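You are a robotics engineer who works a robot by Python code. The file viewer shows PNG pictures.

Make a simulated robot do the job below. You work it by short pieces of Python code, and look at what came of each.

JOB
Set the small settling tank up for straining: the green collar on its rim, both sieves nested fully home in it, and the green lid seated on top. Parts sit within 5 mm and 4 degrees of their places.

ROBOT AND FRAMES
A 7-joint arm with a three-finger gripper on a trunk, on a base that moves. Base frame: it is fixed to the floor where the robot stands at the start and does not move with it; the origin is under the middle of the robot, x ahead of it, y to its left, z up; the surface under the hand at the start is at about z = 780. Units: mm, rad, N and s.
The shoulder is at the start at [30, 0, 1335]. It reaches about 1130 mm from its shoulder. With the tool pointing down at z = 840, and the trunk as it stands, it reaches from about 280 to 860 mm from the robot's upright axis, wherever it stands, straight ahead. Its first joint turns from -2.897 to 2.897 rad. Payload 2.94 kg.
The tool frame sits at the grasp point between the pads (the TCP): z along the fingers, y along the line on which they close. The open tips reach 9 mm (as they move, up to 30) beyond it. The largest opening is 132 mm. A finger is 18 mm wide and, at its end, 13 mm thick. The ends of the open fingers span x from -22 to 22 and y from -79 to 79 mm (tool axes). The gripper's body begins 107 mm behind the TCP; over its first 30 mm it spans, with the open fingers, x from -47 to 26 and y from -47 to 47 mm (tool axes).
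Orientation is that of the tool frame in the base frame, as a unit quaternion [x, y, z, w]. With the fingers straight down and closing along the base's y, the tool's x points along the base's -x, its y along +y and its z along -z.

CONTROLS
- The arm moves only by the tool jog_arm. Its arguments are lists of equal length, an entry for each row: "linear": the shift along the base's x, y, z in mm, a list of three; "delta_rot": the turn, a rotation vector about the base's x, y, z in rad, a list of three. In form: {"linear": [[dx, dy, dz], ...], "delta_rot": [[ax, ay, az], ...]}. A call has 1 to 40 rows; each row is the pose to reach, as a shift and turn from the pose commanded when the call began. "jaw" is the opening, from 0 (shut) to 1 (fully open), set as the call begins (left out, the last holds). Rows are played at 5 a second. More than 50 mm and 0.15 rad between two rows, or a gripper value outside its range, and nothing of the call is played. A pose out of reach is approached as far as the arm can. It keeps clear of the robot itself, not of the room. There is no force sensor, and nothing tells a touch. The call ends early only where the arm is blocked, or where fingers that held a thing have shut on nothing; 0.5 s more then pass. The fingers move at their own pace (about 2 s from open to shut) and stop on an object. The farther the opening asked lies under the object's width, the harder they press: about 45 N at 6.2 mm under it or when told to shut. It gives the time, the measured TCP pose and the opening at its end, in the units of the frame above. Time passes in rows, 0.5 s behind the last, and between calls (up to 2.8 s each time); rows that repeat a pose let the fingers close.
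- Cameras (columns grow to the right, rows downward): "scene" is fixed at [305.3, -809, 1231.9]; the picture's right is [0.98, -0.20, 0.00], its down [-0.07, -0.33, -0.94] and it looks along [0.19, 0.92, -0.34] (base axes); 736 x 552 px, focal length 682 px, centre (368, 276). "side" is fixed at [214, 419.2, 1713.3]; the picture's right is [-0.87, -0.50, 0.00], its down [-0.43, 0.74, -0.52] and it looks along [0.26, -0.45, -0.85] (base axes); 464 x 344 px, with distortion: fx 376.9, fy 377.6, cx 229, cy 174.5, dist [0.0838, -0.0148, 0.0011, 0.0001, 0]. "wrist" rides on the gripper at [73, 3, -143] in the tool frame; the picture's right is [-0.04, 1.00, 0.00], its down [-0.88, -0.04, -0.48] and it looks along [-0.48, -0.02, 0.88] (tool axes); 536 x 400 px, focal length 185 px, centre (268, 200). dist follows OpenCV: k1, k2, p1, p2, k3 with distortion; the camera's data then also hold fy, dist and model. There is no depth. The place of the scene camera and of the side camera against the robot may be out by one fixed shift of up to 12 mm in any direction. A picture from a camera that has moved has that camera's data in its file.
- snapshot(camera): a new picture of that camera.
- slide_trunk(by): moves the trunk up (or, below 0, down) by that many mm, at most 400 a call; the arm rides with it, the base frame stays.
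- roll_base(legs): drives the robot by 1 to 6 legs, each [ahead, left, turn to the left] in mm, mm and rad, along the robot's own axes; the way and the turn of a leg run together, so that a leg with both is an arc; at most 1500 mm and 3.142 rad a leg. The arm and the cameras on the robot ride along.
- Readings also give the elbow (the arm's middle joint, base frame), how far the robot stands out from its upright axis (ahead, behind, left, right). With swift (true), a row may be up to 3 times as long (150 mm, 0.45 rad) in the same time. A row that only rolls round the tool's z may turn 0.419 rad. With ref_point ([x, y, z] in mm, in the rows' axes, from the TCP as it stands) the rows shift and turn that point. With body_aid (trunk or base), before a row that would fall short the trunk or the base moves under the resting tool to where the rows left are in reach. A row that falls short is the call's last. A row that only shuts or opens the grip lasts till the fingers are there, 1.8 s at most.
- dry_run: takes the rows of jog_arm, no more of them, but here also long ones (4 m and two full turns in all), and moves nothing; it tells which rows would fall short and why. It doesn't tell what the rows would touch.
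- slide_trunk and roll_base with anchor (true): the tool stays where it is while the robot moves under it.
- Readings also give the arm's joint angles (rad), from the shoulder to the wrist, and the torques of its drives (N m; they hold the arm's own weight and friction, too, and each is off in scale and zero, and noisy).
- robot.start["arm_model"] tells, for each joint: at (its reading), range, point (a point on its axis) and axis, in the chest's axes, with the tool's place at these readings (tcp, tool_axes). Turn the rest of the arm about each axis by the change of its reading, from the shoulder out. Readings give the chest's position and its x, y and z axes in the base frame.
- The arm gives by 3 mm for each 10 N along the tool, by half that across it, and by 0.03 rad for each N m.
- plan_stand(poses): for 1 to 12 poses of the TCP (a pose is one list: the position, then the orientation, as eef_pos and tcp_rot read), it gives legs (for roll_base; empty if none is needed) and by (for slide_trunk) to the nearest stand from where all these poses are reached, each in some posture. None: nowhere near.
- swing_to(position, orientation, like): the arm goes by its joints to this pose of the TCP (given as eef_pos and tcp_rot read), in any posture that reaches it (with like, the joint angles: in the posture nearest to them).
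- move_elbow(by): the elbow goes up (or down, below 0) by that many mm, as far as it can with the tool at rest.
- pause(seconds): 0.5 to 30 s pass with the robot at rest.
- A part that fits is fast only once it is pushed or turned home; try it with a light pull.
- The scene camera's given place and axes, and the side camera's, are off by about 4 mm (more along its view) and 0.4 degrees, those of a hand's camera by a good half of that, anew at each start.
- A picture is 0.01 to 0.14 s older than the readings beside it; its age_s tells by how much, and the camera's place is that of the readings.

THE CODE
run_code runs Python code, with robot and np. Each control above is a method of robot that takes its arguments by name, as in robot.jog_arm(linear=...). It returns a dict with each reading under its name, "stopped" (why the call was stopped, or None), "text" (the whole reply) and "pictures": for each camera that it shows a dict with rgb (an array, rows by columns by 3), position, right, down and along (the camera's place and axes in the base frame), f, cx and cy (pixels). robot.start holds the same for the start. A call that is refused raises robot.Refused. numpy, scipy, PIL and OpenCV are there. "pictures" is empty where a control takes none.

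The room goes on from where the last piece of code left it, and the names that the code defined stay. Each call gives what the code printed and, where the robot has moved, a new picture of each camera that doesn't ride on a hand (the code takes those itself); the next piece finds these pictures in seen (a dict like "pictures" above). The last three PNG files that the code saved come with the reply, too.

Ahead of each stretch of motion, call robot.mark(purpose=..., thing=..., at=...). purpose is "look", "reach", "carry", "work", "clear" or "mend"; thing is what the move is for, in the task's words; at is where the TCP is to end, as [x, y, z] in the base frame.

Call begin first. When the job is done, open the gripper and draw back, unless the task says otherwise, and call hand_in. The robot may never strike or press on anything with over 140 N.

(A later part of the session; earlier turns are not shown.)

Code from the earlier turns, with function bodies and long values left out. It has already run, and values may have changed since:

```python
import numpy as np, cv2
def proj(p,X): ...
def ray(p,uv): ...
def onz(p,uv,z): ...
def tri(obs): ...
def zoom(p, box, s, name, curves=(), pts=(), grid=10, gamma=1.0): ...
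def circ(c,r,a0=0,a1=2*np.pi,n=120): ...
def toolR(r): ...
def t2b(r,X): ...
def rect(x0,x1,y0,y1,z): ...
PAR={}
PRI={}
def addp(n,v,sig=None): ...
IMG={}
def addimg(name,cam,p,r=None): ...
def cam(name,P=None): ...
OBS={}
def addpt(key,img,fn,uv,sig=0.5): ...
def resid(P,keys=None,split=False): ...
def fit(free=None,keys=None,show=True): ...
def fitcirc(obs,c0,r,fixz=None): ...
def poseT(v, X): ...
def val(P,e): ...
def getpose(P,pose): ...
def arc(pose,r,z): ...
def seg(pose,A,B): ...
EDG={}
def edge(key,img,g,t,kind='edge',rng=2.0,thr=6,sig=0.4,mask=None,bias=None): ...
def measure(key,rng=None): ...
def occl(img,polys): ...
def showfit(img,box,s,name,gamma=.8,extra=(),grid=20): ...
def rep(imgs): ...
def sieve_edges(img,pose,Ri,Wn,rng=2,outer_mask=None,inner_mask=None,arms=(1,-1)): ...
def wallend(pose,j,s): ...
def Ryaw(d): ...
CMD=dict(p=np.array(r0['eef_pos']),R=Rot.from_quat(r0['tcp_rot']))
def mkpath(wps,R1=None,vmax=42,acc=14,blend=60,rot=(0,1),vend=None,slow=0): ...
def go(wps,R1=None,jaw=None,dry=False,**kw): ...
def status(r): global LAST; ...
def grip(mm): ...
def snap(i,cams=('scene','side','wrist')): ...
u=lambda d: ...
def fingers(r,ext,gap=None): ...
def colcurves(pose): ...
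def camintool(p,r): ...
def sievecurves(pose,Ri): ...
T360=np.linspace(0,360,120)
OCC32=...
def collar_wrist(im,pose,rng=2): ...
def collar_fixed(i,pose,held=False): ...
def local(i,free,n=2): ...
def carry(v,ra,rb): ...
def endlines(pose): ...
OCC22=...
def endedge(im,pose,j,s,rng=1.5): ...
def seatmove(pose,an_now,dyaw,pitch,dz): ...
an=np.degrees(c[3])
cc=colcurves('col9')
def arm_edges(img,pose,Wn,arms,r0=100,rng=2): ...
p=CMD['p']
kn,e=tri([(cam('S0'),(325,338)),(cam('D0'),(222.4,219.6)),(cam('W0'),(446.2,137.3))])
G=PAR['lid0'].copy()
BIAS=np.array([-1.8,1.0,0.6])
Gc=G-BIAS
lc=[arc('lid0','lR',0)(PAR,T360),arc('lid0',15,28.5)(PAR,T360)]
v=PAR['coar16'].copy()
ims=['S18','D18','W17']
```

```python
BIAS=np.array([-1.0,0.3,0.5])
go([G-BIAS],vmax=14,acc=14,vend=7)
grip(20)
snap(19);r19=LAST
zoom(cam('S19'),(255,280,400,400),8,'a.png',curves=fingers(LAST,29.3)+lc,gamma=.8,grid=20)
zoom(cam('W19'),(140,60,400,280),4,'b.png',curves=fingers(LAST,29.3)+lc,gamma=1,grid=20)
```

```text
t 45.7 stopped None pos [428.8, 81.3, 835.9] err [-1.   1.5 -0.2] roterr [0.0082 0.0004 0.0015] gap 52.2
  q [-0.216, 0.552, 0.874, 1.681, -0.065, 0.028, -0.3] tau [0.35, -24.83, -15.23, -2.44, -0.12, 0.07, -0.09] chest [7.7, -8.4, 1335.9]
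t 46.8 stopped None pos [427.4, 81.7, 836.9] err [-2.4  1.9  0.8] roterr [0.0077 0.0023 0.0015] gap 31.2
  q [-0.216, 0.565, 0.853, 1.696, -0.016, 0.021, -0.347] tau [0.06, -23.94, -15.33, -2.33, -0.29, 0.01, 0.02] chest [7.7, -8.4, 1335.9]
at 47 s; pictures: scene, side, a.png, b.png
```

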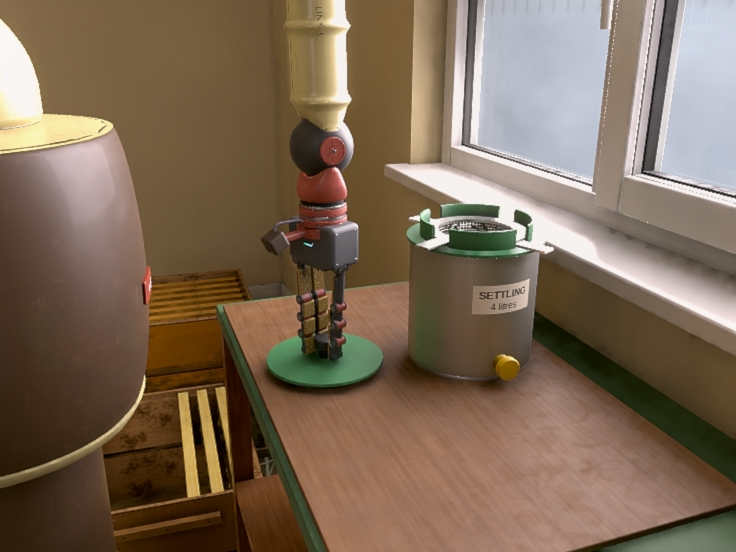

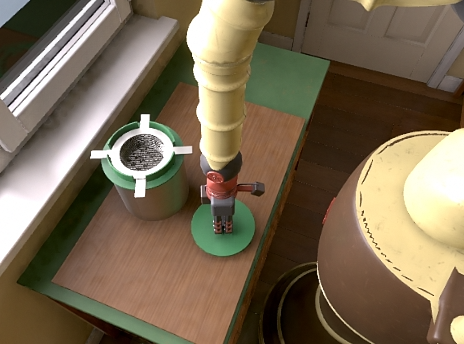

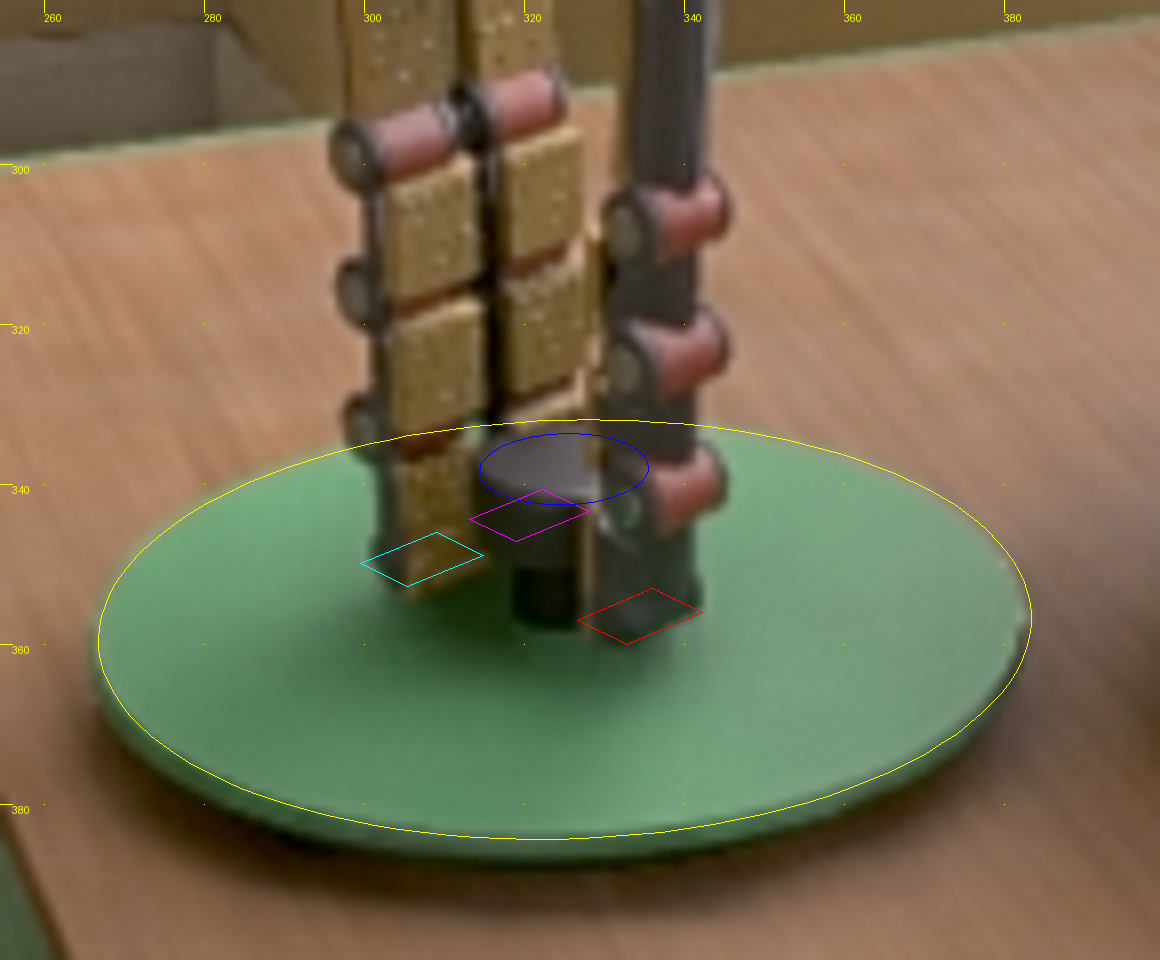

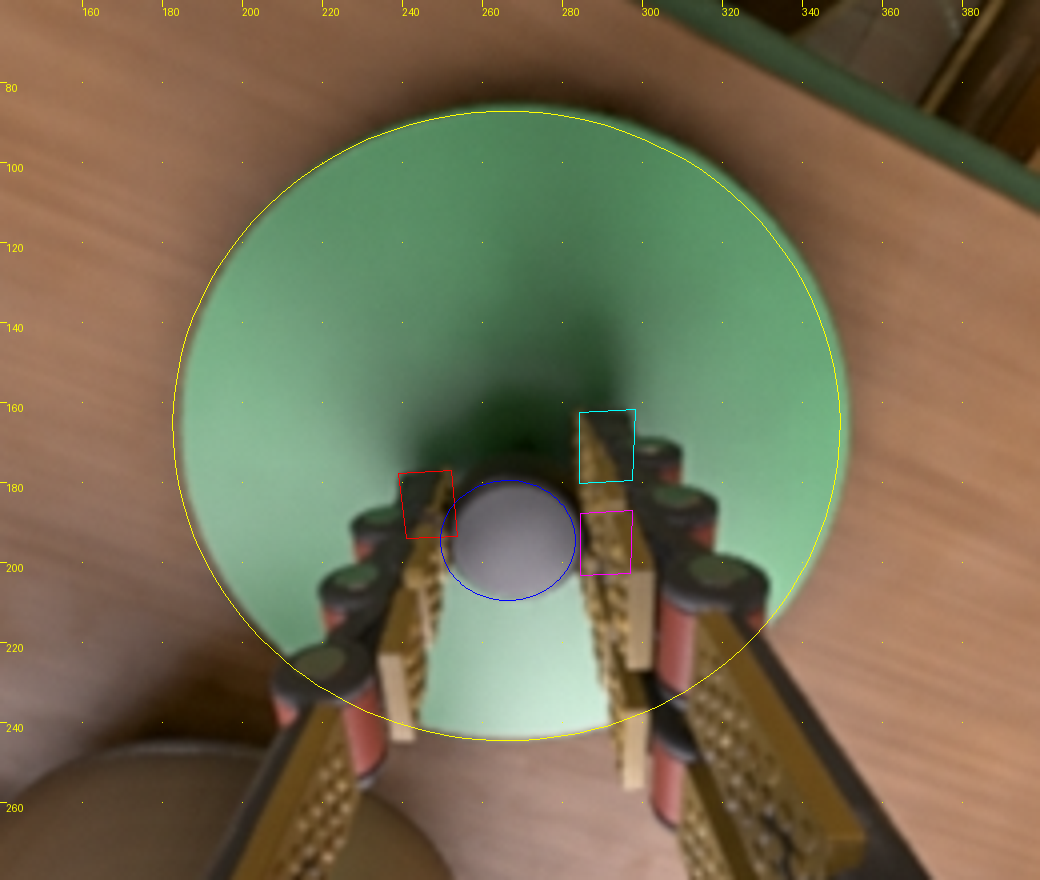

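```python
Gp=(PAR['col9'][:3]+PAR['col18'][:3])/2;Gp[2]=1038
robot.mark(purpose='carry',thing='green lid',at=Gp.round(1).tolist())
BIAS=np.array([-1.8,0.8,0.3]);Gc=Gp-BIAS;p=CMD['p']
go([[p[0],p[1],1088],[Gc[0],Gc[1],1088],[Gc[0],Gc[1],1062]],blend=[75,35],vmax=38,acc=12,vend=8)
snap(20)
addp('lid20',np.r_[np.array(LAST['eef_pos'])-[0,0,36],0,0,0]);PRI['lid20']=(PAR['lid20'].copy(),np.array([50,50,50,.001,1,1]))
lc=[arc('lid20','lR',0)(PAR,T360),arc('lid20',15,28.5)(PAR,T360)]
zoom(cam('S20'),(390,150,570,280),7,'a.png',curves=lc,gamma=.7,grid=20)
zoom(cam('W20'),(130,40,410,280),4,'b.png',curves=lc+cc[:1],gamma=1,grid=20)
zoom(cam('D20'),(80,100,205,210),9,'c.png',curves=lc,gamma=1)
```

```text
t 50.6 stopped None pos [645.1, 80.7, 1061.1] err [-2.5  1.4 -0.9] roterr [ 0.0019  0.0006 -0.0004] gap 31.2
  q [-0.145, 0.473, 0.531, 1.431, -0.009, 0.703, -0.429] tau [0.14, -31.29, -22.07, -11.55, -0.08, 0.07, -0.05] chest [8.3, -9.6, 1334.9]
at 51 s; pictures: scene, side, a.png, b.png, c.png
```

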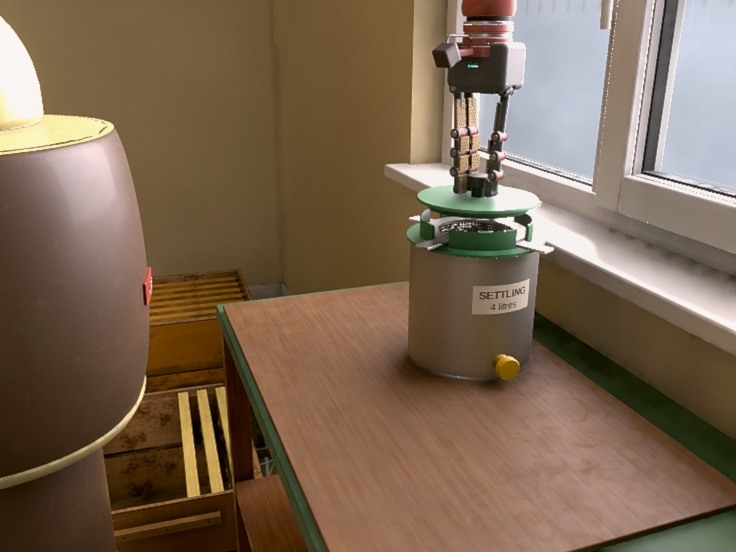

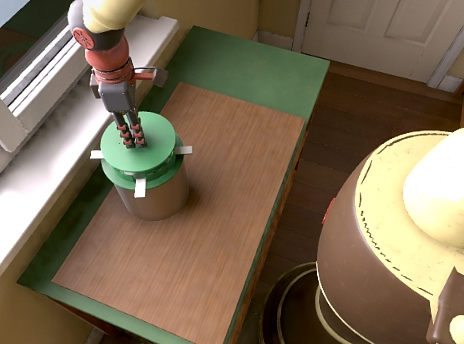

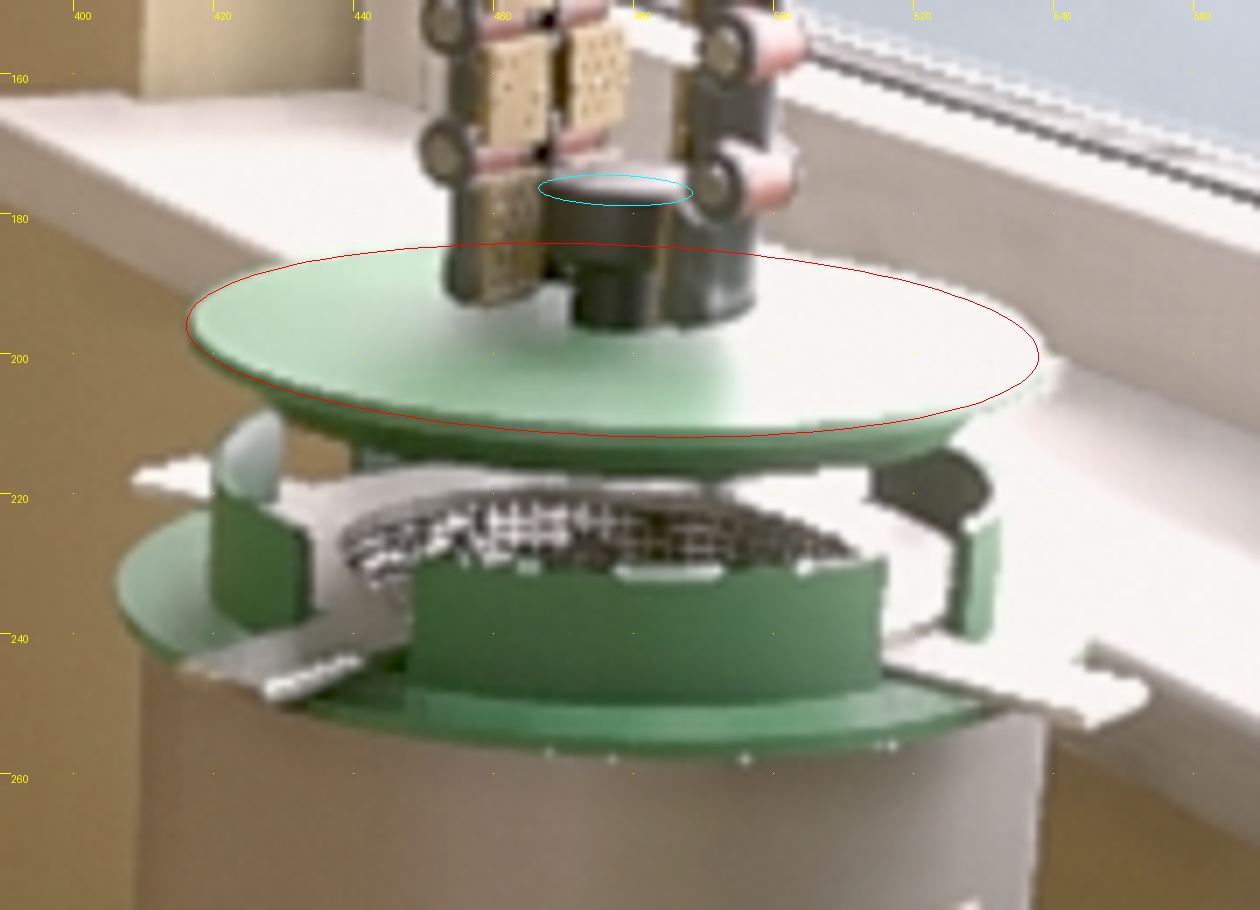

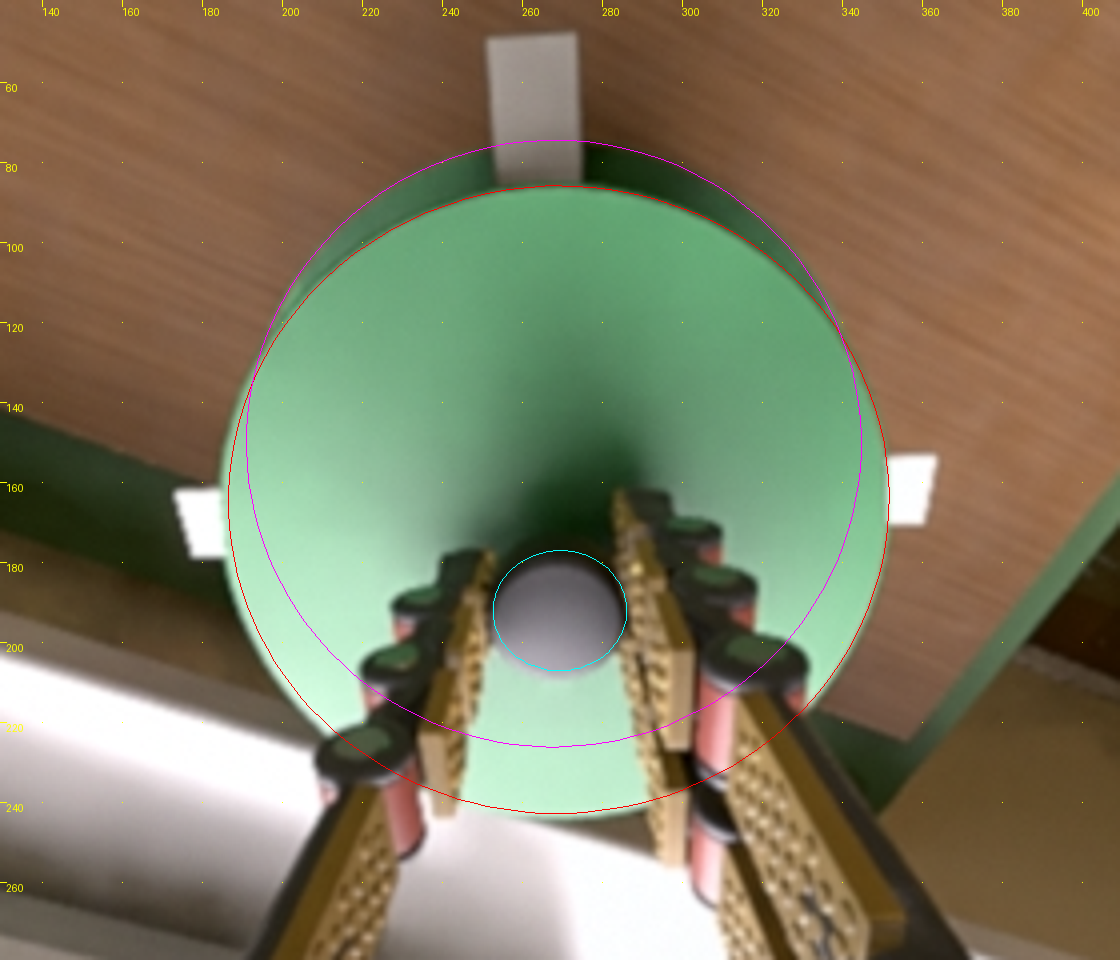

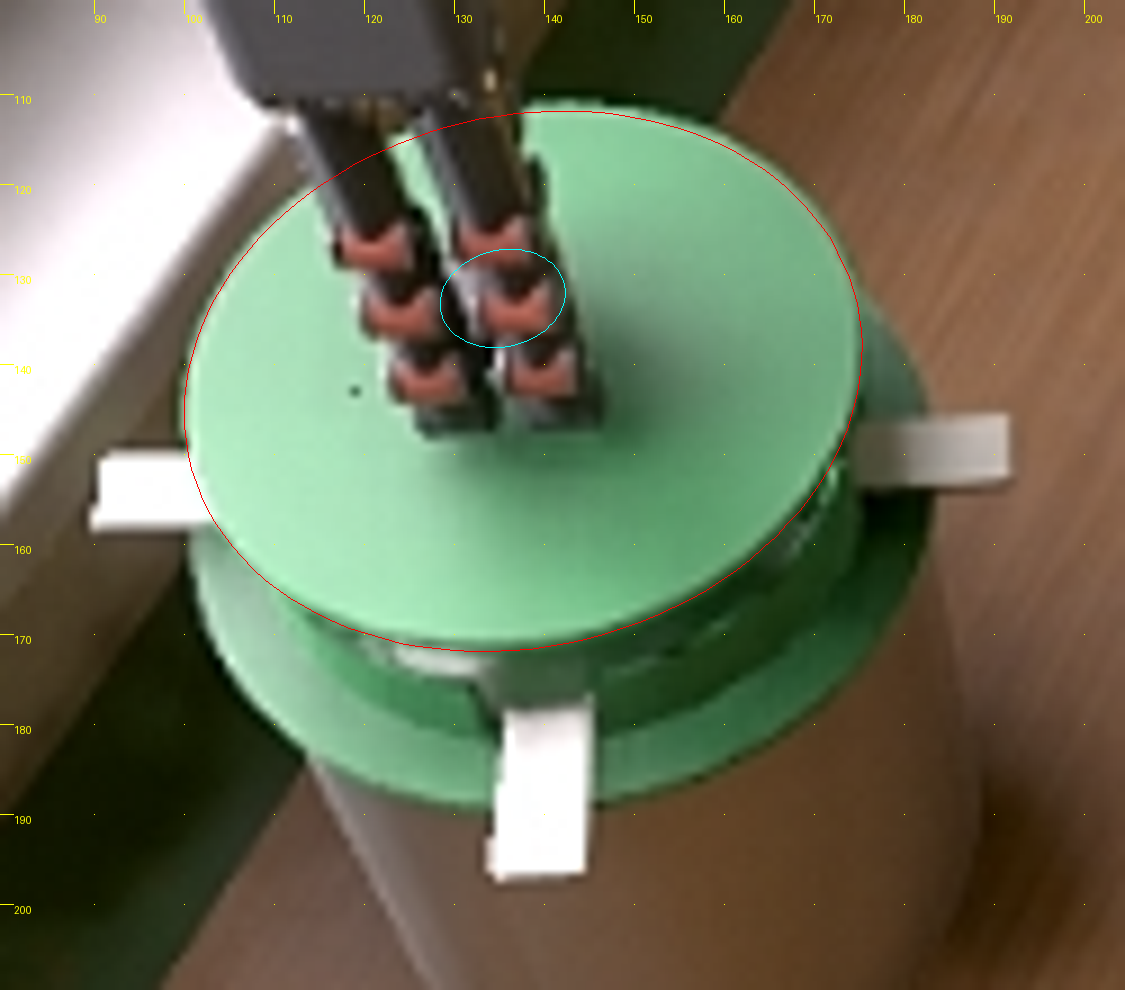

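```python
def lid_edges(i,pose,held=True):
    s,d,w='S%d'%i,'D%d'%i,'W%d'%i
    c=proj(cam(s),PAR[pose][:3])[0]
    edge(('lid',s),s,arc(pose,'lR',0),np.arange(0,360,6),'down',2,mask=lambda u,v:((v>c[1]+4)&(u<520))|(u<426))
    edge(('lid',d),d,arc(pose,'lR',0),np.arange(0,360,6),'down',2,mask=lambda u,v:~((u>110)&(u<151)&(v<135))&~((v>144)&(v<162)))
    occl(w,OCC32)
    edge(('lid',w),w,arc(pose,'lR',0),np.arange(0,360,5),'down',3,mask=lambda u,v:(v<150)|(v>184)&(v<220)|((v>230)&(u>255)&(u<288)))
lid_edges(20,'lid20')
arm_edges('W20','fine18','fW',(1,-1),r0=109);arm_edges('W20','coar18','kW',(-1,),r0=95)
edge(('flange','W20'),'W20',arc('col18','cRf',0),np.arange(0,360,5),'edge',2,thr=4,mask=lambda u,v:(v<105)&(abs(u-263)>16))
local(20,['lid20'])
ctr=(PAR['col9'][:3]+PAR['col18'][:3])/2
print(PAR['lid20'][:3]-ctr,np.degrees(PAR['lid20'][3:]),PAR['cH'])
```

```text
lid20 [ 645.76   79.77 1026.62   -0.     -0.      0.  ] +- [0.16 0.18 0.24 0.   0.   0.  ]
W20_t [-0.16 -0.34  0.32] +- [0.26 0.27 0.21]
W20_r [ 0.0014 -0.0004  0.0021] +- [0.0011 0.001  0.0009]
('lid', 'S20') 27 mean 0.06 rms 0.18 | ('lid', 'D20') 36 mean 0.09 rms 0.24 | ('lid', 'W20') 42 mean -0.05 rms 0.30 | ('fine18', 'a', 1, 'W20') 4 mean 0.34 rms 0.35 | ('fine18', 'b', 1, 'W20') 4 mean -0.10 rms 0.12 | ('fine18', 'e', 1, 'W20') 3 mean -0.37 rms 0.38 | ('fine18', 'a', -1, 'W20') 4 mean -0.04 rms 0.10 | ('fine18', 'b', -1, 'W20') 4 mean -0.13 rms 0.14 | ('fine18', 'e', -1, 'W20') 3 mean -0.37 rms 0.38 | ('coar18', 'a', -1, 'W20') 4 mean -0.20 rms 0.28 | ('coar18', 'b', -1, 'W20') 4 mean -0.10 rms 0.15 | ('coar18', 'e', -1, 'W20') 3 mean 0.67 rms 0.67 | ('flange', 'W20') 14 mean -0.07 rms 0.24 | 
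[-0.06565743 -0.35988855 55.03092389] [-0.00000005 -0.23052017  0.05974957] [26.1900508]
at 51 s; pictures: none, as the robot has not moved
```

```python
p=CMD['p']
go([p+[-.3,.5,-29]],vmax=9,acc=12,vend=3.5)
snap(21)
addp('lid21',np.r_[ctr+[0,0,30.5],0,0,0]);PRI['lid21']=(PAR['lid21'].copy(),np.array([50,50,50,.001,1,1]))
lid_edges(21,'lid21')
arm_edges('W21','fine18','fW',(1,-1),r0=105);arm_edges('W21','coar18','kW',(-1,),r0=95)
local(21,['lid21'])
print(PAR['lid21'][:3]-ctr,np.degrees(PAR['lid21'][3:]))
zoom(cam('S21'),(390,150,570,280),7,'a.png',curves=cc[:1],gamma=.7,grid=20)
```

```text
t 51.9 stopped None pos [646.4, 80.4, 1036.2] err [-0.9  0.6  3.2] roterr [0.0033 0.0031 0.0015] gap 31.2
  q [-0.143, 0.511, 0.543, 1.414, -0.005, 0.668, -0.433] tau [1.17, -27.13, -19.32, -8.66, -0.31, -0.35, -0.03] chest [8.2, -8.0, 1335.3]
lid21 [ 646.44   80.42 1001.78   -0.      0.     -0.  ] +- [0.16 0.19 0.25 0.   0.   0.  ]
W21_t [ 0.45 -0.39  0.36] +- [0.24 0.26 0.22]
W21_r [ 0.0014 -0.0001  0.0009] +- [0.0012 0.0011 0.0008]
('lid', 'S21') 27 mean 0.09 rms 0.22 | ('lid', 'D21') 35 mean 0.06 rms 0.24 | ('lid', 'W21') 41 mean -0.08 rms 0.27 | ('fine18', 'a', 1, 'W21') 4 mean -0.07 rms 0.13 | ('fine18', 'b', 1, 'W21') 4 mean -0.07 rms 0.13 | ('fine18', 'e', 1, 'W21') 3 mean -0.33 rms 0.34 | ('fine18', 'a', -1, 'W21') 4 mean -0.32 rms 0.34 | ('fine18', 'b', -1, 'W21') 4 mean -0.13 rms 0.17 | ('coar18', 'a', -1, 'W21') 4 mean 0.05 rms 0.08 | ('coar18', 'b', -1, 'W21') 4 mean -0.41 rms 0.43 | ('coar18', 'e', -1, 'W21') 3 mean 0.17 rms 0.18 | 
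[ 0.61884179  0.28891492 30.18923236] [-0.00000386  0.16607179 -0.19020964]
at 52 s; pictures: scene, side, a.png
```

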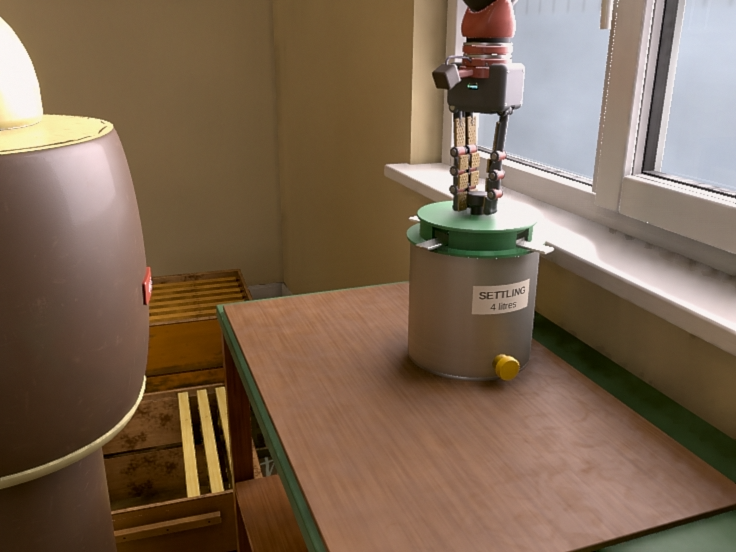

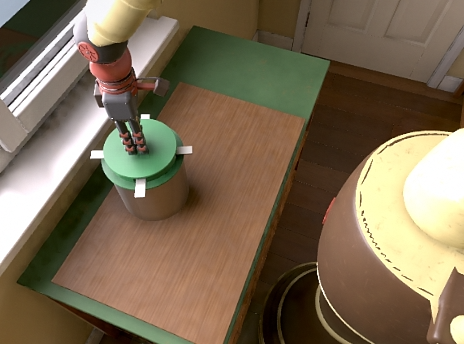

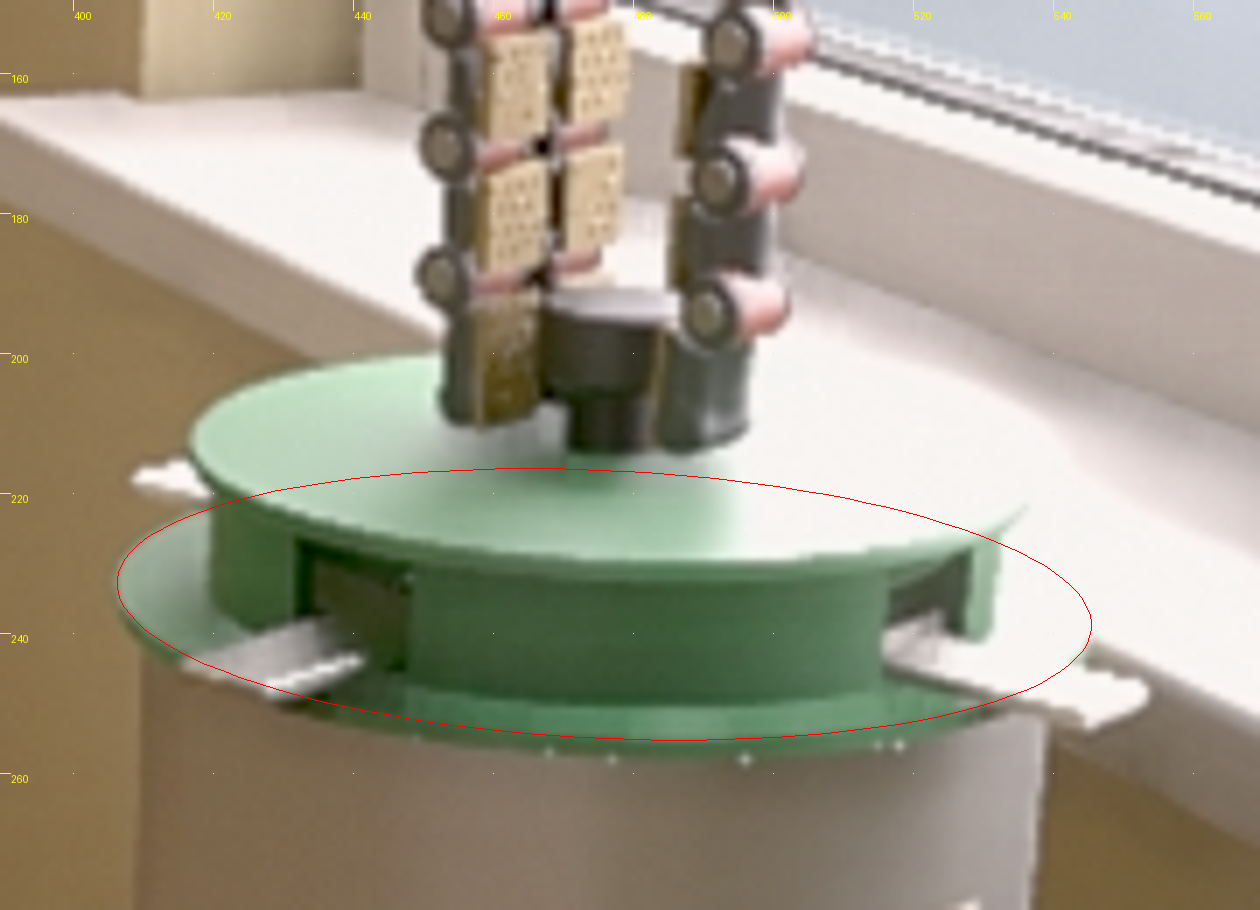

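```python
p=CMD['p'];end=np.array([540,60,1160.])
robot.mark(purpose='clear',thing='green lid',at=end.tolist())
grip(52)
go([p+[0,0,75],end-BIAS],jaw=132,blend=42,vmax=36,acc=12,vend=12)
snap(22)
addp('lid22',PAR['lid21']);PRI['lid22']=PRI['lid21']
addp('col22',PAR['col18']);PRI['col22']=(PAR['col22'].copy(),np.array([50,50,50,.005,1,1]))
addp('fine22',PAR['fine18']);addp('coar22',PAR['coar18'][:4])
lid_edges(22,'lid22');OBS.pop(('lid','W22'),None);EDG.pop(('lid','W22'))
edge(('flange','S22'),'S22',arc('col22','cRf',0),np.arange(0,360,5),'edge',1.5,mask=lambda u,v:((v>250)&(u>445)&(u<520))|((u<417)&(v<241)&(v>223)))
edge(('flange','D22'),'D22',arc('col22','cRf',0),np.arange(0,360,5),'edge',1.5,mask=lambda u,v:((v>162)&(abs(u-140)>8))|((v<143)&(v>136)&(u>168)))
arm_edges('D22','coar22','kW',(1,-1),r0=104);arm_edges('D22','fine22','fW',(1,-1),r0=108)
edge(('coar22','a','S22'),'S22',seg('coar22',lambda P:[-95,P['kW'][0],0],lambda P:[-114,P['kW'][0],0]),np.linspace(0,1,5),'down',2,bias=('b_scene',1))
edge(('fine22','a','S22'),'S22',seg('fine22',lambda P:[P['sL'][0],-7,0],lambda P:[P['sL'][0],7,0]),np.linspace(0,1,4),'down',2,bias=('b_scene',1))
local(22,['lid22','col22','fine22','coar22'])
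for n in('col22','fine22','coar22','lid22'): print(n,(PAR[n][:3]-PAR['tank']).round(1),np.degrees(PAR[n][3:]).round(2))
zoom(cam('S22'),(385,170,575,395),5,'a.png',gamma=.8,grid=20,curves=[circ([645,81,786.3],89.2)])
zoom(cam('D22'),(80,100,205,230),8,'b.png',gamma=1)
zoom(cam('W22'),(0,0,536,400),2,'c.png',gamma=1,grid=0)
```

```text
t 52.9 stopped None pos [645.3, 79.8, 1033.5] err [-2.  -0.   0.5] roterr [0.0038 0.0011 0.0034] gap 52.3
  q [-0.143, 0.513, 0.546, 1.415, -0.003, 0.663, -0.435] tau [0.37, -31.21, -21.89, -10.11, -0.04, 0.04, -0.06] chest [9.6, -7.9, 1333.8]
t 55.3 stopped None pos [540.5, 58.9, 1160.3] err [-1.3 -0.3  0.6] roterr [ 0.005  -0.0027  0.0034] gap 132.2
  q [-0.133, 0.115, 0.55, 1.737, -0.002, 0.733, -0.449] tau [-0.11, -22.25, -19.95, -10.69, -0.14, 0.12, 0.03] chest [9.6, -9.2, 1336.1]
lid22 [ 647.12   79.58 1001.43    0.     -0.      0.  ] +- [0.34 0.41 0.42 0.   0.   0.01]
col22 [645.87  80.04 971.6    0.58   0.    -0.  ] +- [0.31 0.41 0.54 0.   0.01 0.01]
fine22 [646.18  79.64 975.39   2.15] +- [0.31 0.38 0.3  0.  ]
coar22 [646.89  80.69 979.15   0.58] +- [0.37 0.32 0.25 0.  ]
W22_t [0. 0. 0.] +- [0.4 0.4 0.4]
W22_r [0. 0. 0.] +- [0.0015 0.0015 0.0015]
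('lid', 'S22') 26 mean -0.01 rms 0.16 | ('lid', 'D22') 29 mean -0.01 rms 0.24 | ('flange', 'S22') 22 mean 0.03 rms 0.15 | ('flange', 'D22') 25 mean -0.04 rms 0.19 | ('coar22', 'a', 1, 'D22') 4 mean -0.30 rms 0.30 | ('coar22', 'b', 1, 'D22') 4 mean -0.23 rms 0.24 | ('coar22', 'e', 1, 'D22') 3 mean 0.17 rms 0.25 | ('coar22', 'a', -1, 'D22') 4 mean 0.17 rms 0.23 | ('coar22', 'b', -1, 'D22') 4 mean 0.30 rms 0.59 | ('coar22', 'e', -1, 'D22') 3 mean 0.09 rms 0.11 | ('fine22', 'a', 1, 'D22') 4 mean -0.17 rms 0.27 | ('fine22', 'b', 1, 'D22') 4 mean -0.14 rms 0.15 | ('fine22', 'e', 1, 'D22') 3 mean -0.16 rms 0.17 | ('fine22', 'a', -1, 'D22') 4 mean 0.08 rms 0.09 | ('fine22', 'b', -1, 'D22') 4 mean 0.08 rms 0.09 | ('fine22', 'e', -1, 'D22') 3 mean -0.20 rms 0.23 | ('coar22', 'a', 'S22') 5 mean -0.02 rms 0.10 | ('fine22', 'a', 'S22') 4 mean 0.08 rms 0.18 | 
col22 [1.2 0.3 4. ] [32.99  0.03 -0.  ]
fine22 [ 1.5 -0.1  7.8] [122.96]
coar22 [ 2.2  1.  11.5] [33.1]
lid22 [ 2.4 -0.1 33.8] [ 0.   -0.04  0.02]
at 55 s; pictures: scene, side, a.png, b.png, c.png
```

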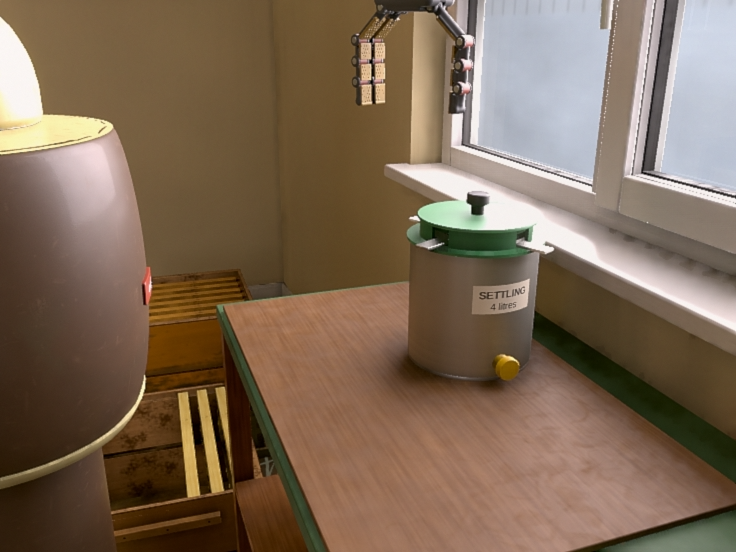

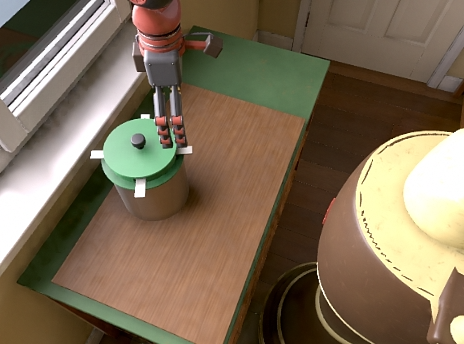

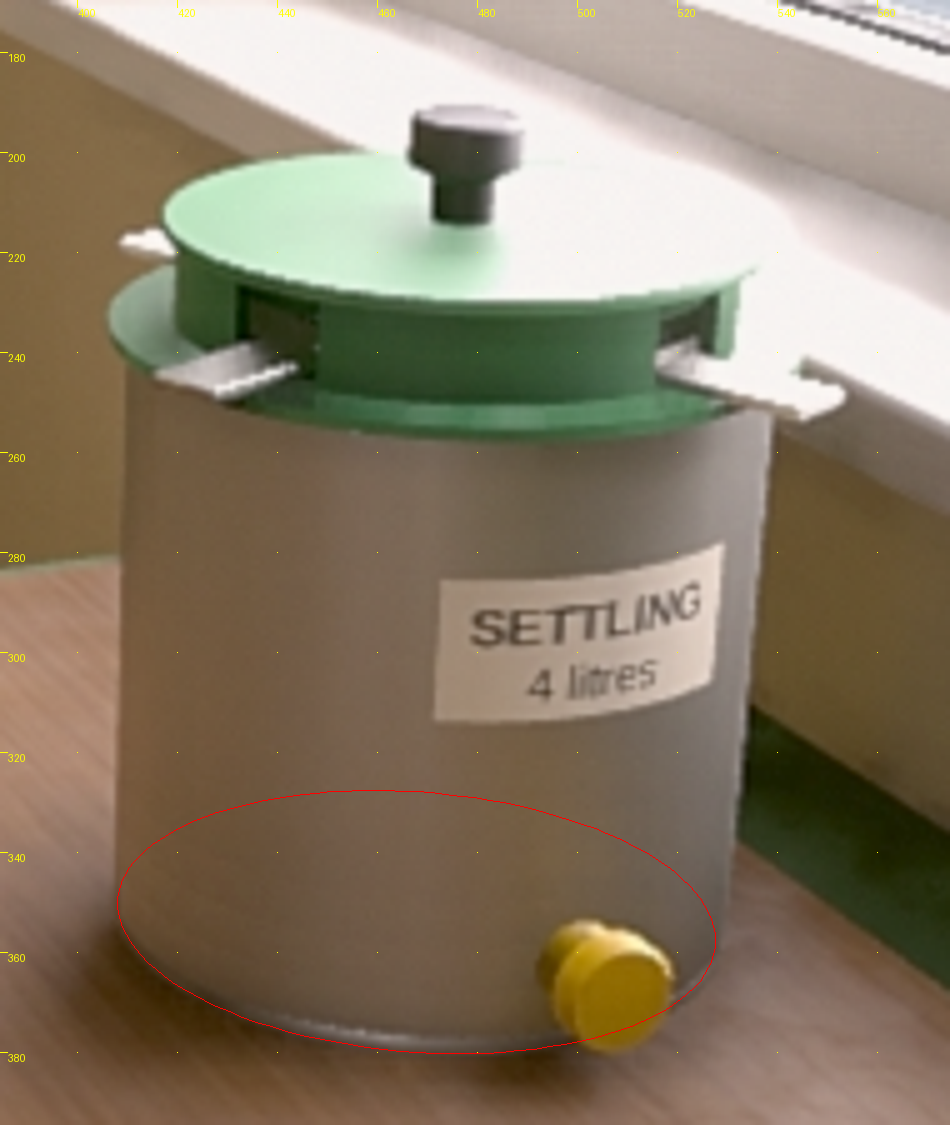

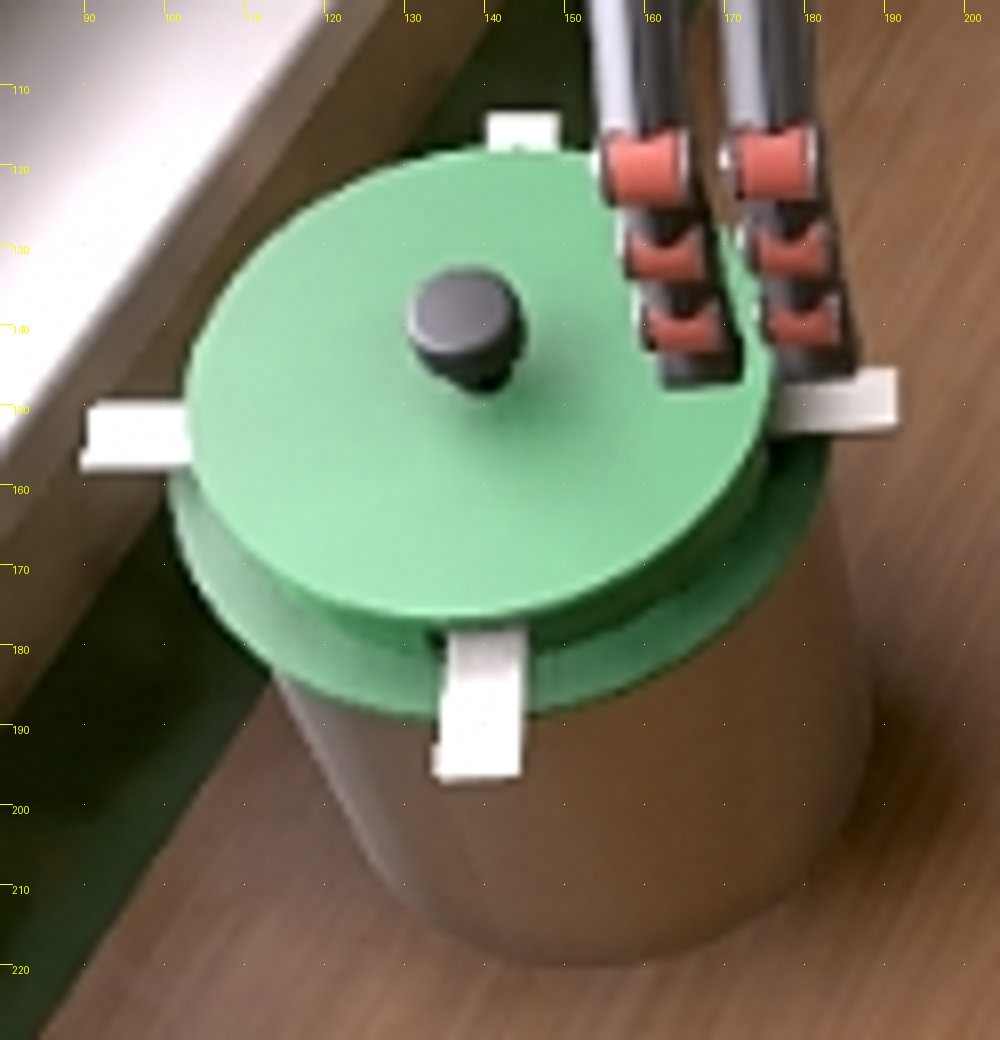

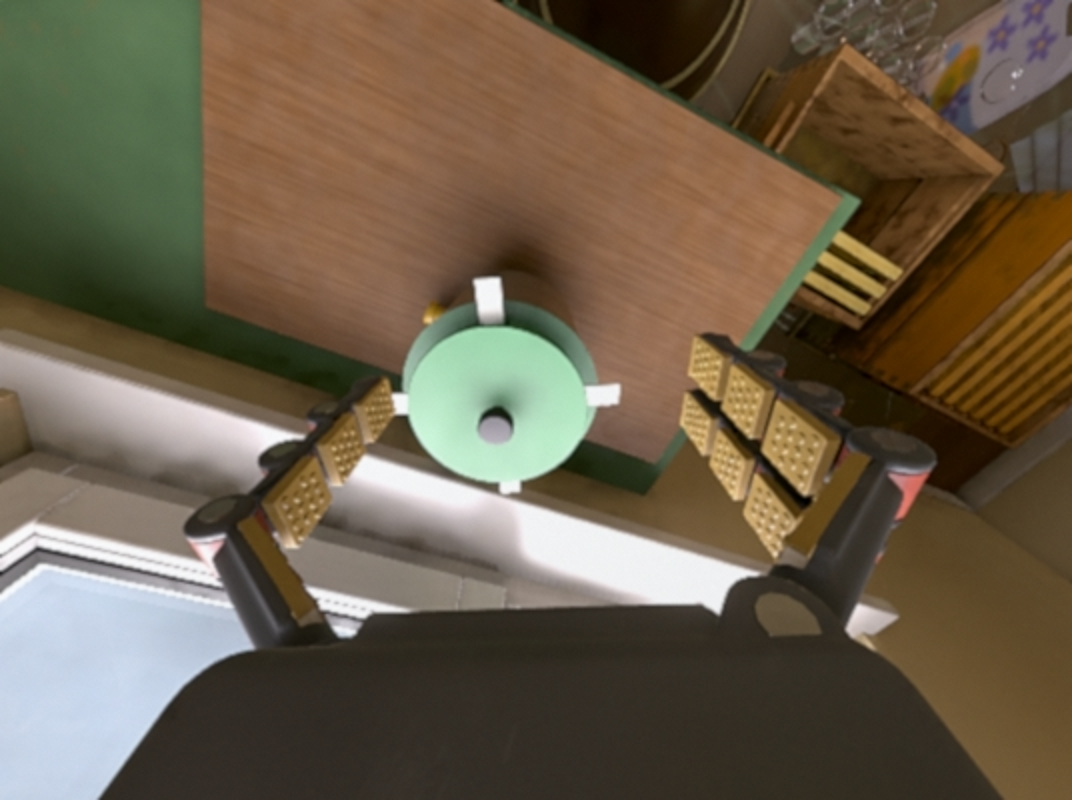

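Request:
hand_in()

```text
Handed in.
```

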